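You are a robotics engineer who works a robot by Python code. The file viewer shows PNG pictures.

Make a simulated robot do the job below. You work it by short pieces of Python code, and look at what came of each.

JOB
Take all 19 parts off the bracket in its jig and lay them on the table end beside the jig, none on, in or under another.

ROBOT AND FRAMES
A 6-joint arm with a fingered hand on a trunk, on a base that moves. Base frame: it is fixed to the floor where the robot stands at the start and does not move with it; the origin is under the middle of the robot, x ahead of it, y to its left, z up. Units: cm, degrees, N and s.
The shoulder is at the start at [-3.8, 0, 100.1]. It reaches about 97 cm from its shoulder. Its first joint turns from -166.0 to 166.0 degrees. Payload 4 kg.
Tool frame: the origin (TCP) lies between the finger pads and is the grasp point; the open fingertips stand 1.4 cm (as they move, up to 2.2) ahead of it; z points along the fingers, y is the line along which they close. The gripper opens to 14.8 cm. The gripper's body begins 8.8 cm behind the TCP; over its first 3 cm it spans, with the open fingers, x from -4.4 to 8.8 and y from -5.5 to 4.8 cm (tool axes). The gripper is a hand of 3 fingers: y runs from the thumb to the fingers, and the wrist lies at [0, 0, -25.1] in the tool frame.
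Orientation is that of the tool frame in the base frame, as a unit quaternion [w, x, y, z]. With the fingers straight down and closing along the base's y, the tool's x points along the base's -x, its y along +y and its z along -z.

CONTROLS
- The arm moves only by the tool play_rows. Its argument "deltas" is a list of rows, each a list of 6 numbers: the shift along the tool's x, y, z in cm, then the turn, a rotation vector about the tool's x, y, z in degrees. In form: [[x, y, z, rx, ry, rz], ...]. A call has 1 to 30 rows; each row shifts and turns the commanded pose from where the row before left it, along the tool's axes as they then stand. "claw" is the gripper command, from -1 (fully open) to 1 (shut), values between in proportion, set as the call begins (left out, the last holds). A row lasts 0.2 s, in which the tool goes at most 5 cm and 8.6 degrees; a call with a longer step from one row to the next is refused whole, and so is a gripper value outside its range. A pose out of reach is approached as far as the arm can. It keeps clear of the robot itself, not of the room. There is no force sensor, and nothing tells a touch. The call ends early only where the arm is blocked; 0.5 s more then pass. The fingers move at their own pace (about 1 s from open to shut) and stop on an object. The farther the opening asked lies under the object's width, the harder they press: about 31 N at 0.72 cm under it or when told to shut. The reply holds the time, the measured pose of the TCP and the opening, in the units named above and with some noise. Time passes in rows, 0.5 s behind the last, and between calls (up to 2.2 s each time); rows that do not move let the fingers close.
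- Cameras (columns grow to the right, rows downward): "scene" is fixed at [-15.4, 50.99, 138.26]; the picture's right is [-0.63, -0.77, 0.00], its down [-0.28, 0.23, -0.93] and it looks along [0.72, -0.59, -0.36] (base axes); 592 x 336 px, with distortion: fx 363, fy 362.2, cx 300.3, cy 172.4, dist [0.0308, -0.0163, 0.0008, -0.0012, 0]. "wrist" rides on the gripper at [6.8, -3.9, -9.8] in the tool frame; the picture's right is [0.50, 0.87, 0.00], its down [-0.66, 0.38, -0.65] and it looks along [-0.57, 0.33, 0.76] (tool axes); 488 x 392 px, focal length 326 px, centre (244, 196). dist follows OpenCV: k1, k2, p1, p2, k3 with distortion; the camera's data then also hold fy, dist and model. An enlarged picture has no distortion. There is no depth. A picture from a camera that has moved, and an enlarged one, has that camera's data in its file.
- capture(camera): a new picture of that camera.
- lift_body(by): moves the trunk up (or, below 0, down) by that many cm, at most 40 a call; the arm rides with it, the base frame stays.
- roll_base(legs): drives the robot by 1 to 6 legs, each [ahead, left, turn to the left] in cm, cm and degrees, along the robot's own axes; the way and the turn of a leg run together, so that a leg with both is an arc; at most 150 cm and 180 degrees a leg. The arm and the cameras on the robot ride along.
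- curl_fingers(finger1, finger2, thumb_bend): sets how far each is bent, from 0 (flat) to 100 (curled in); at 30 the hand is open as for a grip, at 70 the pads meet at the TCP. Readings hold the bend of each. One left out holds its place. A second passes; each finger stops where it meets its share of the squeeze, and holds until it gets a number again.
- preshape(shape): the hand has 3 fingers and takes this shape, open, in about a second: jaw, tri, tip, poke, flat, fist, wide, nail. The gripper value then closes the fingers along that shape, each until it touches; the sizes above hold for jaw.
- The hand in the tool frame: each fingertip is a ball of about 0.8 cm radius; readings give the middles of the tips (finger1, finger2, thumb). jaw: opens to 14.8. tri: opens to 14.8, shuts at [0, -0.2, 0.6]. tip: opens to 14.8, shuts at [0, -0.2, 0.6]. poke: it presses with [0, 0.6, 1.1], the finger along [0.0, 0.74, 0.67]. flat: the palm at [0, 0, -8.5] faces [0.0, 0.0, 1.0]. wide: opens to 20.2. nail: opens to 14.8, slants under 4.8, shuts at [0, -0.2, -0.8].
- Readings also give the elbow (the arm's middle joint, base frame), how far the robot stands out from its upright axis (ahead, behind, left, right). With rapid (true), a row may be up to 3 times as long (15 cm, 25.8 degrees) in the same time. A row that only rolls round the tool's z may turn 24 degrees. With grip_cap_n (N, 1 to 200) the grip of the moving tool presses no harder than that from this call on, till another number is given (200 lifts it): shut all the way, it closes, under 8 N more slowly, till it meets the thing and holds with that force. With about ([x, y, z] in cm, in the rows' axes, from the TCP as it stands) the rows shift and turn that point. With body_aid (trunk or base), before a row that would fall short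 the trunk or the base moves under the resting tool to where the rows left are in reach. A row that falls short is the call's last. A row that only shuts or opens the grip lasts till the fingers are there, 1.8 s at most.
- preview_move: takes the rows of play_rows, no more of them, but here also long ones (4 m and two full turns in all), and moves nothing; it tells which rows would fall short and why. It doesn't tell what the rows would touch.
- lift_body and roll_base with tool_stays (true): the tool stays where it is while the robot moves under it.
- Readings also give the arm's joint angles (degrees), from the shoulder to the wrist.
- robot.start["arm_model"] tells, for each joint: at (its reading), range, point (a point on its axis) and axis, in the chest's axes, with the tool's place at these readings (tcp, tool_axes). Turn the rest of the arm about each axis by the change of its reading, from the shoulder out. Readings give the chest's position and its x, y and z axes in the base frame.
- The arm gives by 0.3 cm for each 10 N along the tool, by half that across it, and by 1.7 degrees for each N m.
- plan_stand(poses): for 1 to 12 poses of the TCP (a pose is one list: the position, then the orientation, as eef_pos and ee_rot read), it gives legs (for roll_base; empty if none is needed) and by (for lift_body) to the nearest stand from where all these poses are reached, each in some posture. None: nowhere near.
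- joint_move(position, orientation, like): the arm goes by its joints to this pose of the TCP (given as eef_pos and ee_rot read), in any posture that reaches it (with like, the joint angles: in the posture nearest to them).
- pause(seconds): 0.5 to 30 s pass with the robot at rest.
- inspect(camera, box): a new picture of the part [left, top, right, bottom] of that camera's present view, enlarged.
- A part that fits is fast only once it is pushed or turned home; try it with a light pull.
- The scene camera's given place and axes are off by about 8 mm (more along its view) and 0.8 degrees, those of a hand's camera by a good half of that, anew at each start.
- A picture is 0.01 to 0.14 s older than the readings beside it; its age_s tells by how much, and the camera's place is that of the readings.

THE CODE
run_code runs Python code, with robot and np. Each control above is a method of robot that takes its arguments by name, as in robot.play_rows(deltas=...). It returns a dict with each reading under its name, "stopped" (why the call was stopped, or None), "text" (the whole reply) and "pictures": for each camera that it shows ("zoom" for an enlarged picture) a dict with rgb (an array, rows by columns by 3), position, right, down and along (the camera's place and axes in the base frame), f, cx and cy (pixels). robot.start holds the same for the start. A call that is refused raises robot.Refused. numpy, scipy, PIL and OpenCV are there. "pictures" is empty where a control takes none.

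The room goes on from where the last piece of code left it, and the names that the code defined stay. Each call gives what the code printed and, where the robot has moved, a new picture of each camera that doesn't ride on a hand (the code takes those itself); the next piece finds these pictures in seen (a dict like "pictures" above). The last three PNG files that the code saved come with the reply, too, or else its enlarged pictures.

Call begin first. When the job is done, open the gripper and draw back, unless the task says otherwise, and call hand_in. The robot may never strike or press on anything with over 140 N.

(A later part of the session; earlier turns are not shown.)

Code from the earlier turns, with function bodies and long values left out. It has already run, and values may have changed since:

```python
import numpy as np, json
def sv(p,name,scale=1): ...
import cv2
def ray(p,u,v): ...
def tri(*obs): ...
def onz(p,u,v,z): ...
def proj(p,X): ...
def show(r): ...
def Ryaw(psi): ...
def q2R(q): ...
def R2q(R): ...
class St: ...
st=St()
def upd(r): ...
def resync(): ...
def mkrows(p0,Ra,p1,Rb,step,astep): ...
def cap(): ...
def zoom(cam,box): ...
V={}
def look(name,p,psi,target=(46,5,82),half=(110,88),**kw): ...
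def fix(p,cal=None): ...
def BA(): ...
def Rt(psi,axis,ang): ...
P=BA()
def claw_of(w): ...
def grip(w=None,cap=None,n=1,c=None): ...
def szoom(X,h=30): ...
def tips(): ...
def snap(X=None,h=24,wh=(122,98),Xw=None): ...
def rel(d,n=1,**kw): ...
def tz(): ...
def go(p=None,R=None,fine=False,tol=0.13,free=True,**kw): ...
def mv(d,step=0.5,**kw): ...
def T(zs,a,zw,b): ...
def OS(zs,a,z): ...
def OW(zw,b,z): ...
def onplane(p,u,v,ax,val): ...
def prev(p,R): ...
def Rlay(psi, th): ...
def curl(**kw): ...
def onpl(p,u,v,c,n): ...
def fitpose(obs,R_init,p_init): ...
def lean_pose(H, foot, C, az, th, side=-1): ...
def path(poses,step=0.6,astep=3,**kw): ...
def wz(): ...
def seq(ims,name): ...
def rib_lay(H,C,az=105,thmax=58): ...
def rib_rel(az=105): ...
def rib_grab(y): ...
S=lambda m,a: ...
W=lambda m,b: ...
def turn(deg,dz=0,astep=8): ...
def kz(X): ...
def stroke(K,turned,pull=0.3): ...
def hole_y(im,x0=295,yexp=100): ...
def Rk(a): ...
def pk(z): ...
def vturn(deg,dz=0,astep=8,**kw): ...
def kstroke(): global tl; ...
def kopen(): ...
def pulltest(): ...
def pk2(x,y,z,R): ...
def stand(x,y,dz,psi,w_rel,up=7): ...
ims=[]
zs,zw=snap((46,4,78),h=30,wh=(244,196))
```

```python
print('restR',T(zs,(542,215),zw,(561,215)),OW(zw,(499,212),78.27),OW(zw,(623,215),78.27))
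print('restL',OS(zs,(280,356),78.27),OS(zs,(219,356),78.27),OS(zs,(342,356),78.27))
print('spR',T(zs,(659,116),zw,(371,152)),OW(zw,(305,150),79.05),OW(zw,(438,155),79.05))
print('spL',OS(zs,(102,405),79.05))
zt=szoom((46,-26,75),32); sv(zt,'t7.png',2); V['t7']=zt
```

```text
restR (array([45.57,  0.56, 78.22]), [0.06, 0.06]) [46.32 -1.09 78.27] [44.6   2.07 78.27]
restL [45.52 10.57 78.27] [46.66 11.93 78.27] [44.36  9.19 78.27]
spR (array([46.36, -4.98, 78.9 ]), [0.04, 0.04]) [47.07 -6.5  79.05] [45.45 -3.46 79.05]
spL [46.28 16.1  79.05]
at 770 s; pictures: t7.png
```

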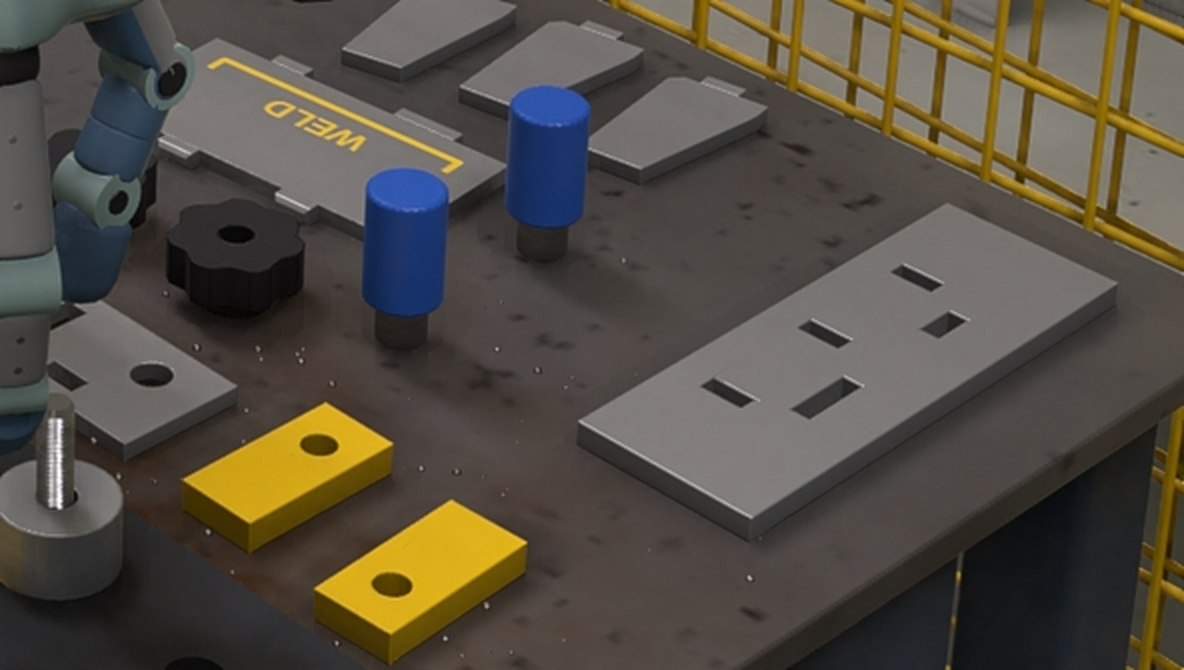

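```python
print([onz(fix(zt),u/2,v/2,75.85) for u,v in [(579,424),(750,520),(1117,283),(947,204)]])
print([onz(fix(zt),u/2,v/2,75.65) for u,v in [(640,170),(767,108),(588,148)]])
def take_round(x,y,ztcp,psi,w_open,lift,cap_=14):
    grip(w_open,n=2)
    go((x,y,86),psi)
    go((x,y,ztcp+3.2),psi,fine=True,step=1.5)
    go((x,y,ztcp),psi,fine=True,step=0.6); print(tips())
    grip(c=1,cap=cap_,n=2); pg=np.array(st.r['eef_pos']); print(tips())
    a=kz((x,y,ztcp))
    mv((0,0,0.6),0.15); mv((0,0,lift-0.6),0.3)
    b=kz((x,y,ztcp+lift-1)); print(st.r['fingertips'])
    return pg,a,b
pg,a,b=take_round(46.36,-4.92,79.05,0,5.2,5.6)
seq([a,b],'seq32.png')
```

```text
[array([ 42.76, -21.34,  75.85]), array([ 36.88, -21.46,  75.85]), array([ 37.25, -38.99,  75.85]), array([ 43.16, -38.84,  75.85])]
[array([ 50.76, -33.49,  75.65]), array([ 50.62, -39.59,  75.65]), array([ 52.69, -33.27,  75.65])]
grip 5.12 [56.0, 56.0, 56.0] [[3.02, 1.68, 0.57], [-3.03, 1.73, 0.63], [0.0, -3.38, 0.56]] [46.42, -2.05, 86.04]
[[43.31 -3.2  78.55]
 [49.2  -3.29 78.45]
 [46.27 -8.33 78.52]]
grip 2.96 [62.0, 63.0, 62.0] [[1.86, 1.26, 0.6], [-1.96, 1.11, 0.57], [-0.04, -2.19, 0.66]] [46.29, -4.95, 79.05]
[[44.44 -3.68 78.45]
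 [48.26 -3.85 78.48]
 [46.32 -7.14 78.39]]
mv [46.57, -4.9, 79.59] cmd [46.36 -4.92 79.65] w 2.95 tz 0.59
mv [46.29, -4.83, 84.58] cmd [46.36 -4.92 84.65] w 2.99 tz 0.59
[[1.96, 1.05, 0.6], [-1.91, 1.0, 0.57], [0.07, -2.3, 0.59]]
at 782 s; pictures: scene, seq32.png
```

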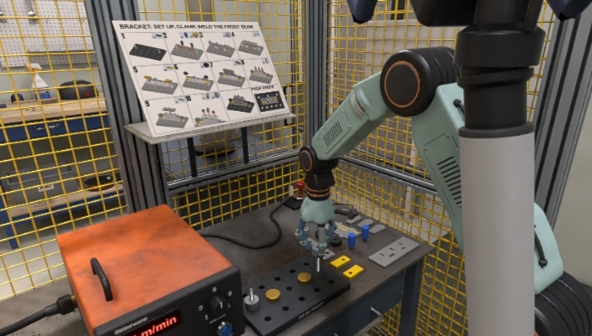

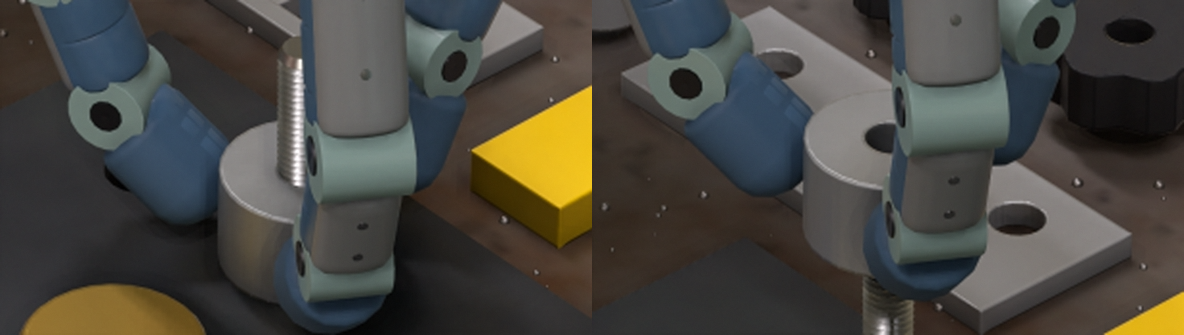

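```python
mv((0,0,2.5),1)
go((46.8,-37.6,86),-55,step=2.5)
a,b=stand(46.8,-37.6,2.0,-55,4.7,up=10)
c=szoom((46.8,-35,76),12)['rgb']
go((46.3,5,88),0)
pg,d,e=take_round(46.29,16.07,79.05,0,5.0,5.8)
seq([c,d,e],'seq33.png')
```

```text
mv [46.37, -4.91, 86.88] cmd [46.36 -4.92 87.15] w 2.99 tz 0.59
down [46.86, -37.72, 77.16] cmd z 77.05
grip 4.91 [57.0, 57.0, 57.0] [[2.84, 1.66, 0.58], [-2.83, 1.64, 0.65], [-0.02, -3.22, 0.43]] [46.85, -37.72, 77.19]
mv [46.71, -37.53, 79.12] cmd [ 46.8  -37.6   79.05] w 4.9 tz 0.54
mv [46.65, -37.57, 87.07] cmd [ 46.8  -37.6   87.05] w 4.9 tz 0.54
grip 5.11 [56.0, 56.0, 56.0] [[2.92, 1.71, 0.63], [-2.8, 1.75, 0.58], [-0.02, -3.22, 0.43]] [46.24, 4.96, 87.76]
[[43.25 17.81 78.46]
 [49.05 17.86 78.51]
 [46.21 12.99 78.62]]
grip 2.92 [62.0, 62.0, 63.0] [[2.04, 1.07, 0.49], [-2.03, 1.06, 0.61], [0.01, -2.16, 0.62]] [46.22, 16.01, 78.98]
[[44.17 17.06 78.5 ]
 [48.24 17.08 78.36]
 [46.22 13.85 78.36]]
mv [46.24, 15.92, 79.52] cmd [46.29 16.07 79.65] w 2.93 tz 0.58
go [46.29 16.07 84.85] err [ 0.03 -0.3  -0.05] [-0.1  0.3  0.5] w 2.83
mv [46.32, 15.77, 84.8] cmd [46.29 16.07 84.85] w 2.83 tz 0.58
[[2.04, 1.07, 0.49], [-2.03, 1.16, 0.61], [-0.02, -2.0, 0.65]]
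at 811 s; pictures: scene, seq33.png
```

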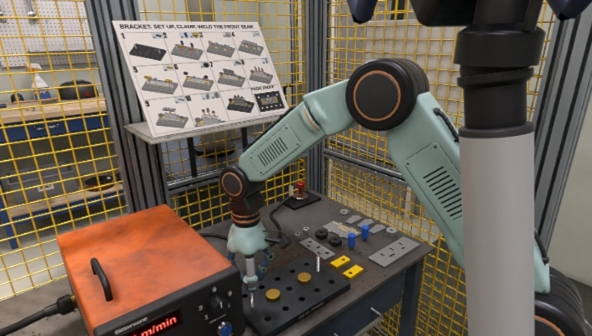

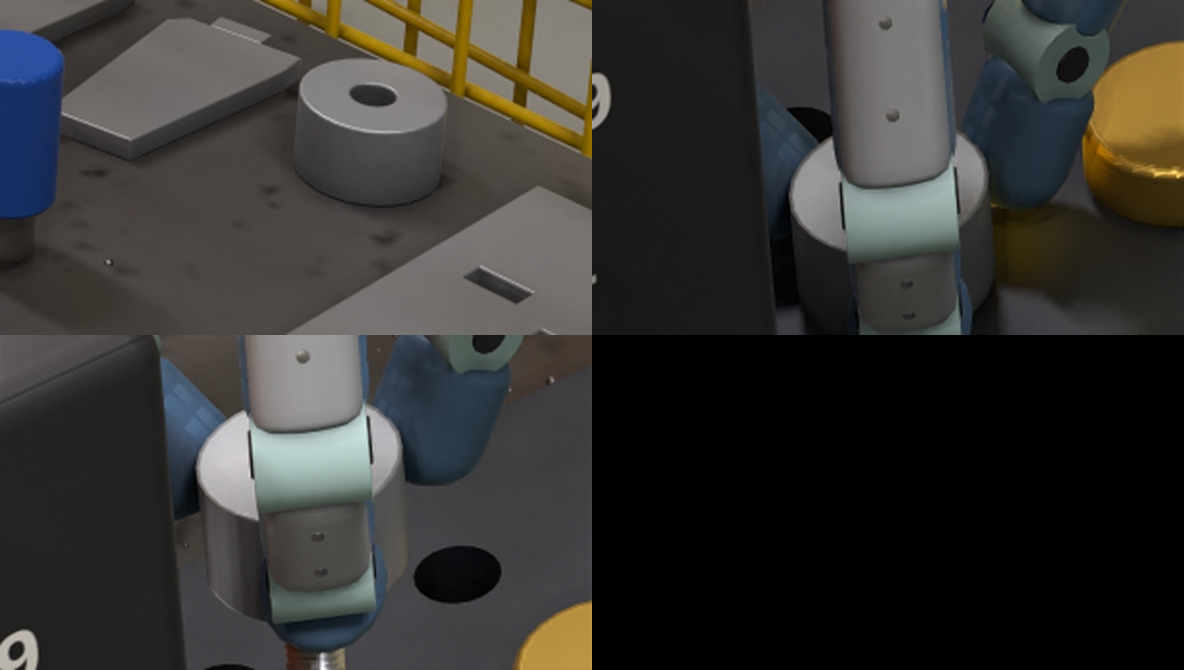

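```python
mv((0,-0.5,2.5),1); go((46.3,6,88),0)
go((46.3,-32.1,87),-30,step=2.5)
a,b=stand(46.3,-32.1,1.95,-30,4.7,up=10)
c=szoom((46.8,-33,76),14)['rgb']
pg,d,e=take_round(45.57,0.57,78.52,-30,5.4,2.8)
seq([c,d,e],'seq34.png')
```

```text
mv [46.39, 15.52, 87.3] cmd [46.29 15.57 87.35] w 2.83 tz 0.58
go [46.3  6.  88. ] err [-0.13 -0.31  0.04] [0.1 0.5 0.3] w 2.89
down [46.15, -31.96, 76.93] cmd z 77.0
grip 4.61 [57.0, 57.0, 58.0] [[2.73, 1.53, 0.66], [-2.83, 1.58, 0.6], [-0.05, -3.24, 0.53]] [46.16, -31.98, 76.92]
mv [46.32, -32.16, 78.89] cmd [ 46.3 -32.1  79. ] w 4.61 tz 0.6
mv [46.35, -32.27, 86.8] cmd [ 46.3 -32.1  87. ] w 4.61 tz 0.6
grip 5.2 [55.0, 55.0, 56.0] [[2.98, 1.79, 0.65], [-3.07, 1.66, 0.56], [0.04, -3.5, 0.65]] [46.21, -32.2, 86.94]
go [45.57  0.57 78.52] err [ 0.3  -0.08  0.11] [-0.2  0.2 -0.1] w 5.21
[[43.79  3.6  77.86]
 [48.96  0.45 77.94]
 [43.68 -2.45 77.81]]
grip 2.78 [61.0, 60.0, 63.0] [[2.16, 1.24, 0.75], [-2.19, 1.19, 0.65], [0.01, -2.22, 0.69]] [45.48, 0.5, 78.58]
[[44.24  2.66 77.83]
 [47.97  0.43 77.94]
 [44.36 -1.41 77.88]]
mv [45.51, 0.53, 79.07] cmd [45.57  0.57 79.12] w 3.14 tz 0.52
mv [45.45, 0.56, 81.29] cmd [45.57  0.57 81.32] w 3.14 tz 0.52
[[2.04, 1.17, 0.41], [-1.95, 1.2, 0.59], [0.01, -2.16, 0.57]]
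at 836 s; pictures: scene, seq34.png
```

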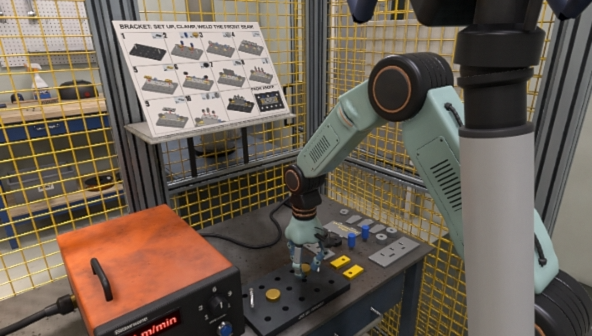

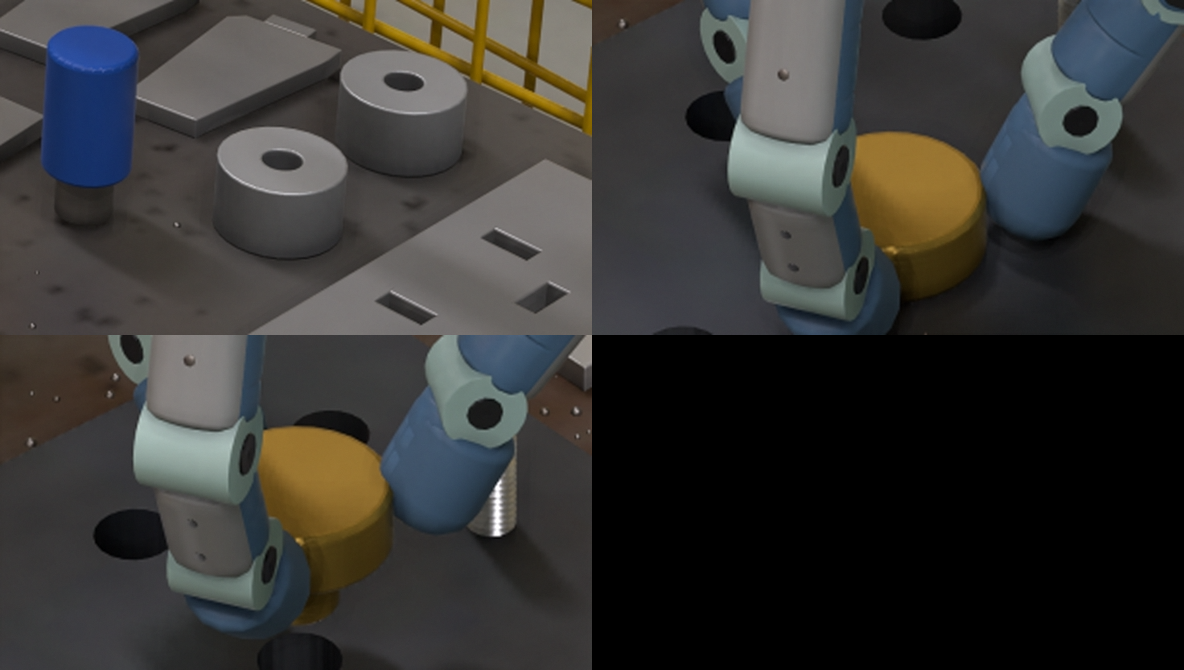

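```python
mv((0,0,5.5),1.2)
go((44.8,-19.1,86.5),0,step=2.5)
go((44.8,-19.1,81),0,step=1.2,fine=True); upd(robot.pause(seconds=0.5))
zs,zw=snap(st.p+[0,0,-2],h=14)
```

```text
mv [45.55, 0.52, 86.86] cmd [45.57  0.57 86.82] w 3.14 tz 0.52
snap 33 [44.87, -19.06, 81.01] 3.14
at 841 s; pictures: scene, s33.png, w33.png
```

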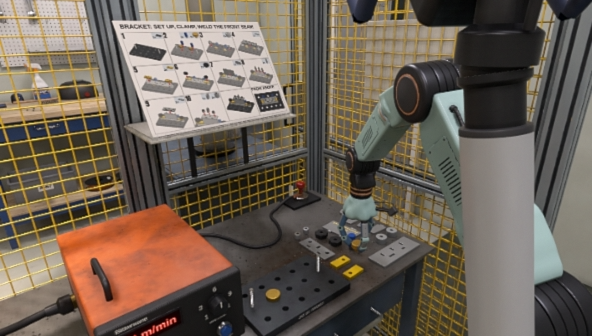

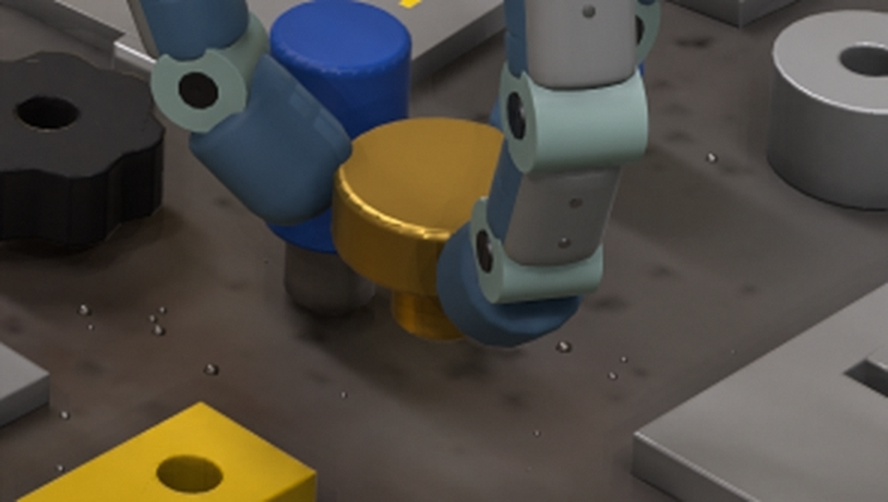

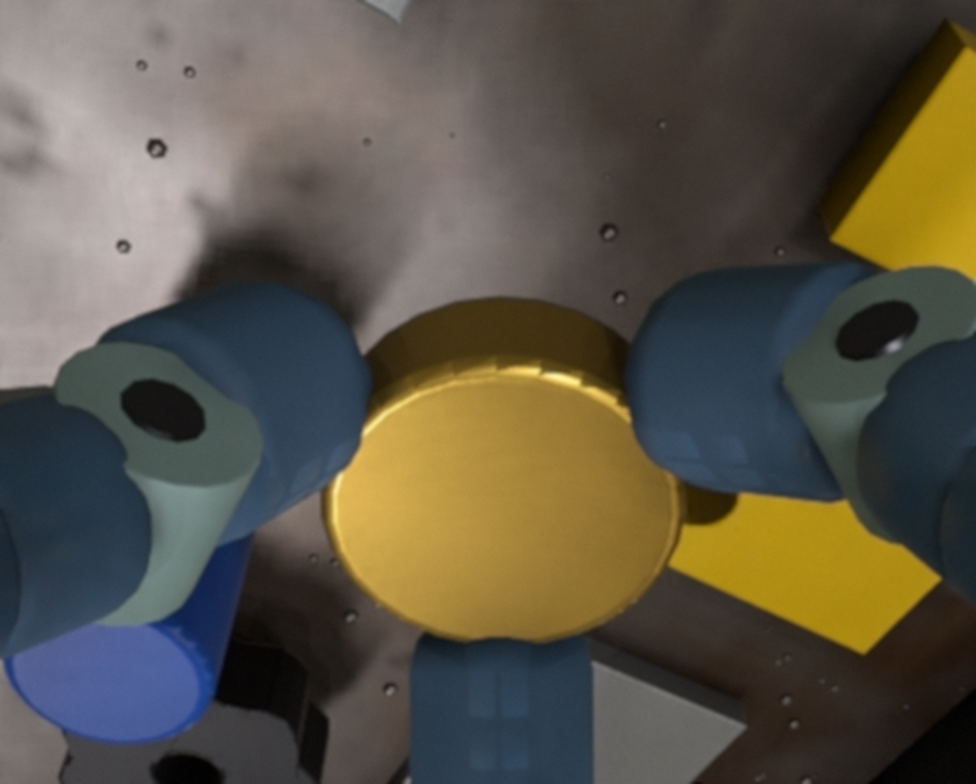

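```python
a,b=stand(44.8,-19.1,3.03,0,5.0,up=9)
c=szoom((44.8,-19,76),14)['rgb']
pg,d,e=take_round(45.54,10.57,78.55,0,5.4,2.8)
seq([c,d,e],'seq35.png'); print(pg)
```

```text
down [44.83, -19.08, 78.05] cmd z 78.08
grip 5.02 [56.0, 56.0, 57.0] [[2.81, 1.57, 0.64], [-2.89, 1.69, 0.62], [-0.03, -3.37, 0.59]] [44.78, -19.2, 77.92]
mv [44.68, -19.12, 80.04] cmd [ 44.8  -19.1   80.08] w 5.02 tz 0.62
mv [44.76, -19.06, 87.0] cmd [ 44.8  -19.1   87.08] w 5.02 tz 0.62
grip 5.35 [56.0, 55.0, 56.0] [[3.02, 1.68, 0.6], [-3.03, 1.74, 0.55], [-0.02, -3.49, 0.59]] [44.76, -19.07, 86.99]
[[42.49 12.19 77.98]
 [48.54 12.27 78.04]
 [45.56  7.03 77.98]]
grip 3.17 [62.0, 61.0, 62.0] [[2.02, 1.18, 0.49], [-2.02, 1.15, 0.6], [0.01, -2.19, 0.64]] [45.51, 10.53, 78.57]
[[43.49 11.7  78.08]
 [47.53 11.69 77.98]
 [45.51  8.34 77.92]]
mv [45.49, 10.53, 79.14] cmd [45.54 10.57 79.15] w 3.06 tz 0.57
mv [45.42, 10.53, 81.38] cmd [45.54 10.57 81.35] w 3.06 tz 0.58
[[2.01, 1.21, 0.49], [-2.02, 1.15, 0.6], [0.01, -2.19, 0.64]]
[45.51 10.53 78.57]
at 857 s; pictures: scene, seq35.png
```

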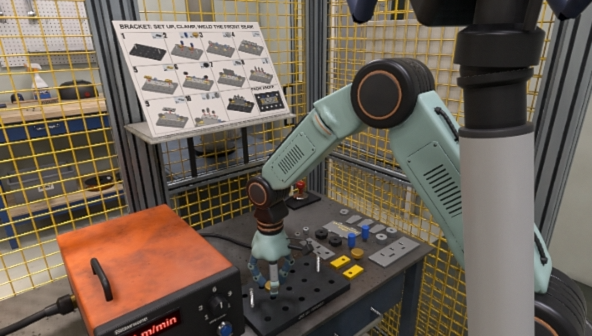

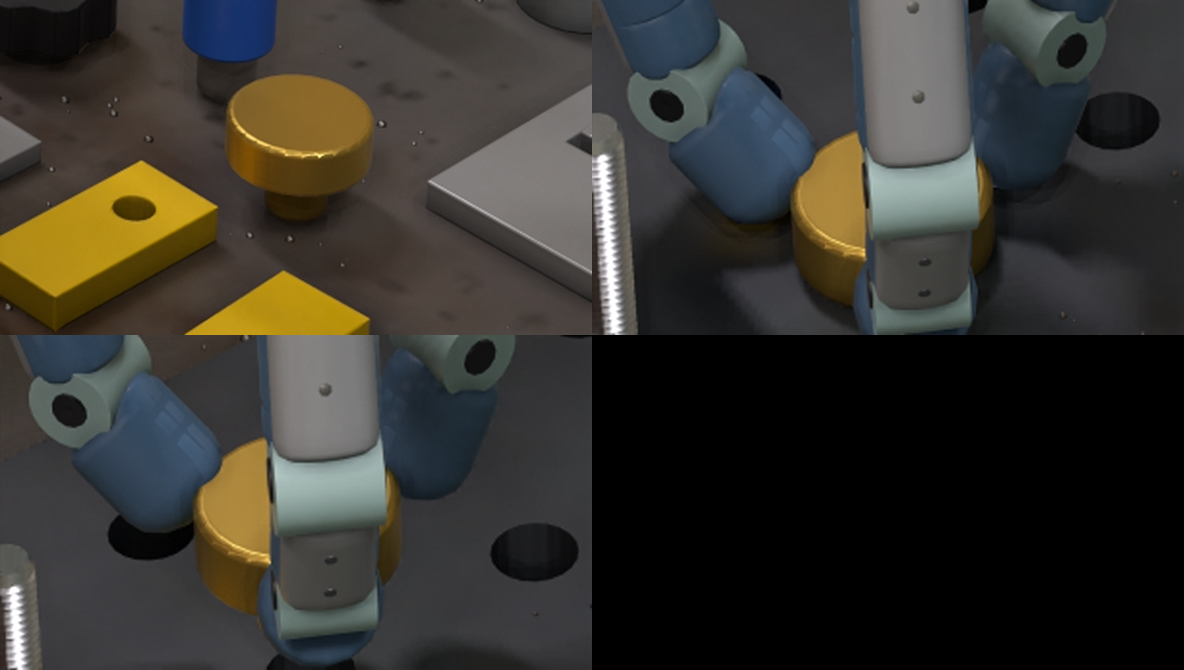

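```python
mv((0,0,6),1.2)
go((45.9,-25.6,87),-20,step=2.5)
go((45.9,-25.6,83),-20,step=1.5,fine=True)
a,b=stand(45.9,-25.6,3.03,-20,4.9,up=12)
grip(c=-1,n=3)
go((36,-25,102),Rt(-30,(0,1,0),15)); upd(robot.pause(seconds=1))
f1=cap(); sv(f1,'f1.png',2)
go((34,-12,108),-30); upd(robot.pause(seconds=1))
zt=szoom((51,-24,75),42); sv(zt,'f2.png',2)
zj=szoom((46,5,77),36); sv(zj,'f3.png',2)
```

```text
mv [45.36, 10.61, 87.32] cmd [45.54 10.57 87.35] w 3.06 tz 0.58
down [45.97, -25.68, 78.12] cmd z 78.08
grip 4.99 [57.0, 57.0, 57.0] [[2.91, 1.61, 0.58], [-2.77, 1.55, 0.59], [0.01, -3.13, 0.55]] [45.98, -25.68, 78.04]
mv [46.16, -25.65, 80.14] cmd [ 45.9  -25.6   80.08] w 4.9 tz 0.56
mv [46.02, -25.61, 90.2] cmd [ 45.9  -25.6   90.08] w 4.9 tz 0.56
grip 14.75 [30.0, 30.0, 30.0] [[7.11, 4.11, 0.61], [-7.16, 4.1, 0.61], [0.01, -8.22, 0.53]] [46.03, -25.62, 90.18]
at 878 s; pictures: scene, f1.png, f2.png, f3.png
```

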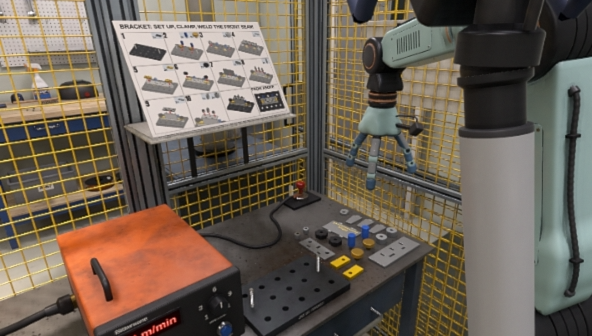

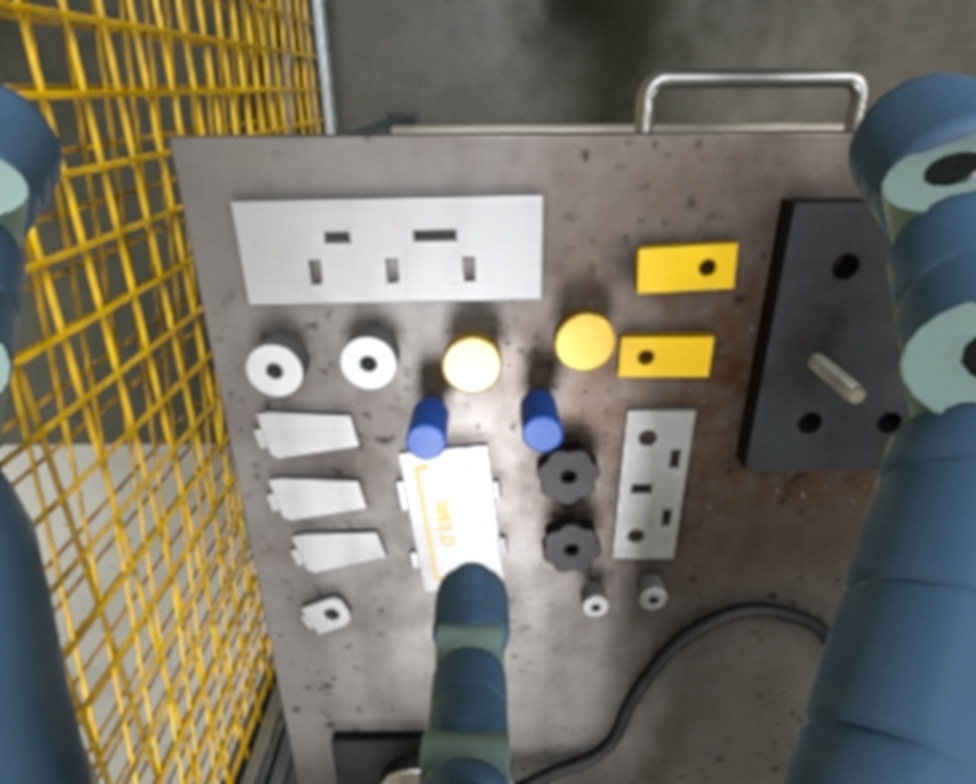

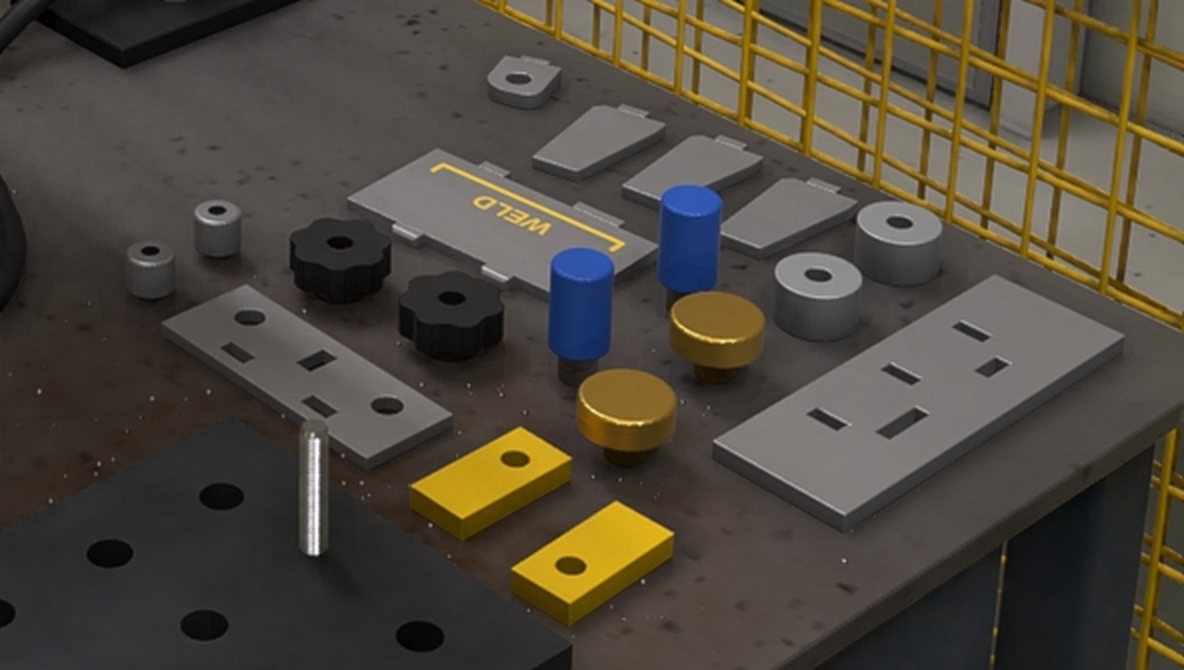

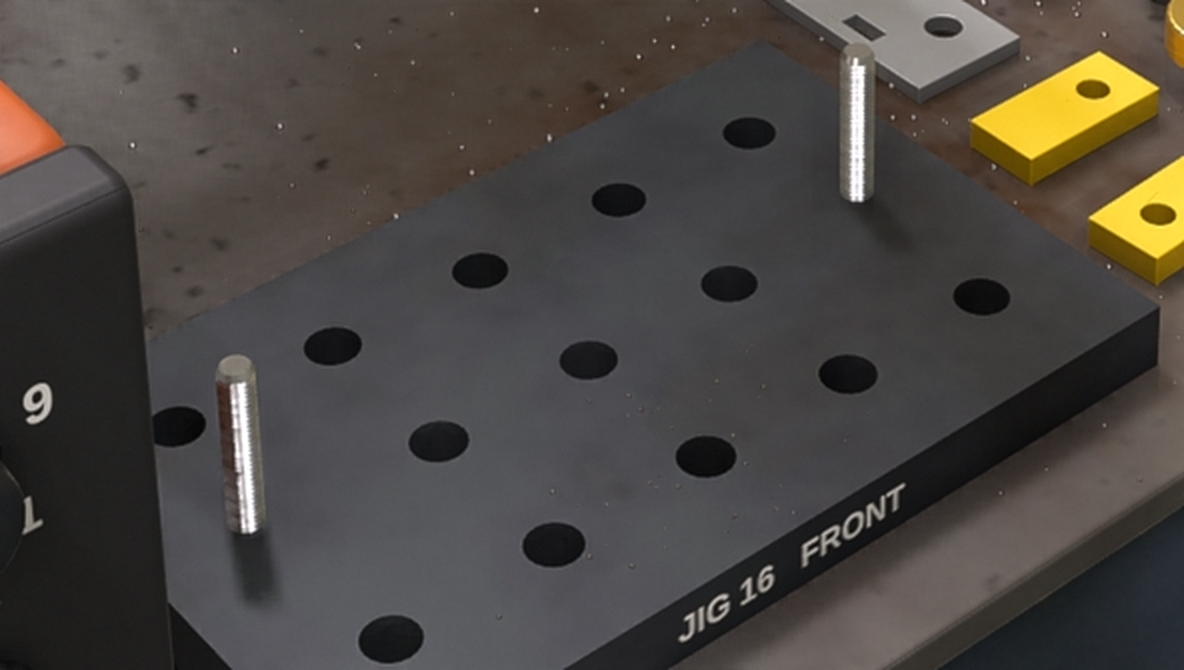

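```python
upd(robot.pause(seconds=8))
z2=szoom((51,-24,75),42)
d=np.abs(cv2.GaussianBlur(z2['rgb'].astype(np.float32),(0,0),1.5)-cv2.GaussianBlur(zt['rgb'].astype(np.float32),(0,0),1.5)).mean(2)
print('max diff',d.max().round(1),'px over 20:',(d>20).sum())
print('jig holes now',onz(fix(zj),981/2,297/2,77.05),onz(fix(zj),391/2,638/2,77.05),'before',P['F0'].round(2),P['F4'].round(2))
print(st.r['eef_pos'],st.r['gripper_width'])
sv(z2,'f4.png',2)
```

```text
max diff 1.0 px over 20: 0
jig holes now [40.68 -4.42 77.05] [40.61 15.49 77.05] before [40.63 -4.39 77.07] [40.62 15.54 77.08]
[34.04, -11.99, 108.07] 14.75
at 886 s; pictures: scene, f4.png
```

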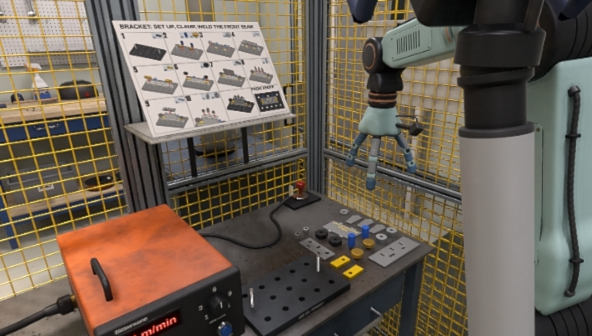

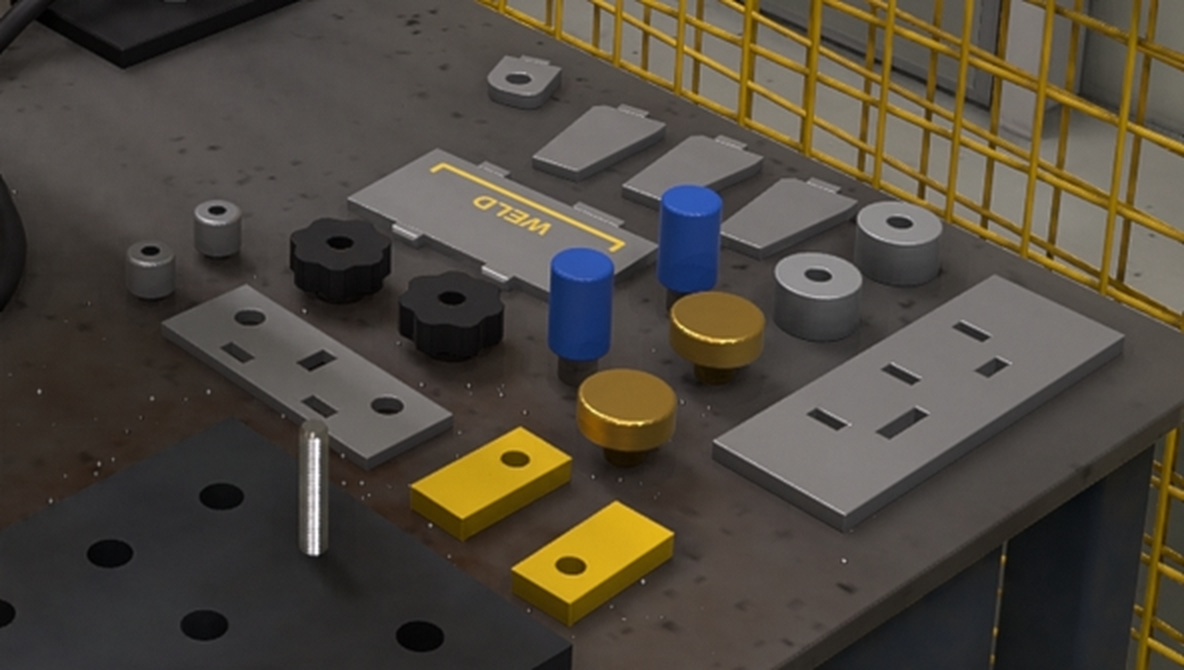

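Request:
hand_in()

```text
Handed in.
```

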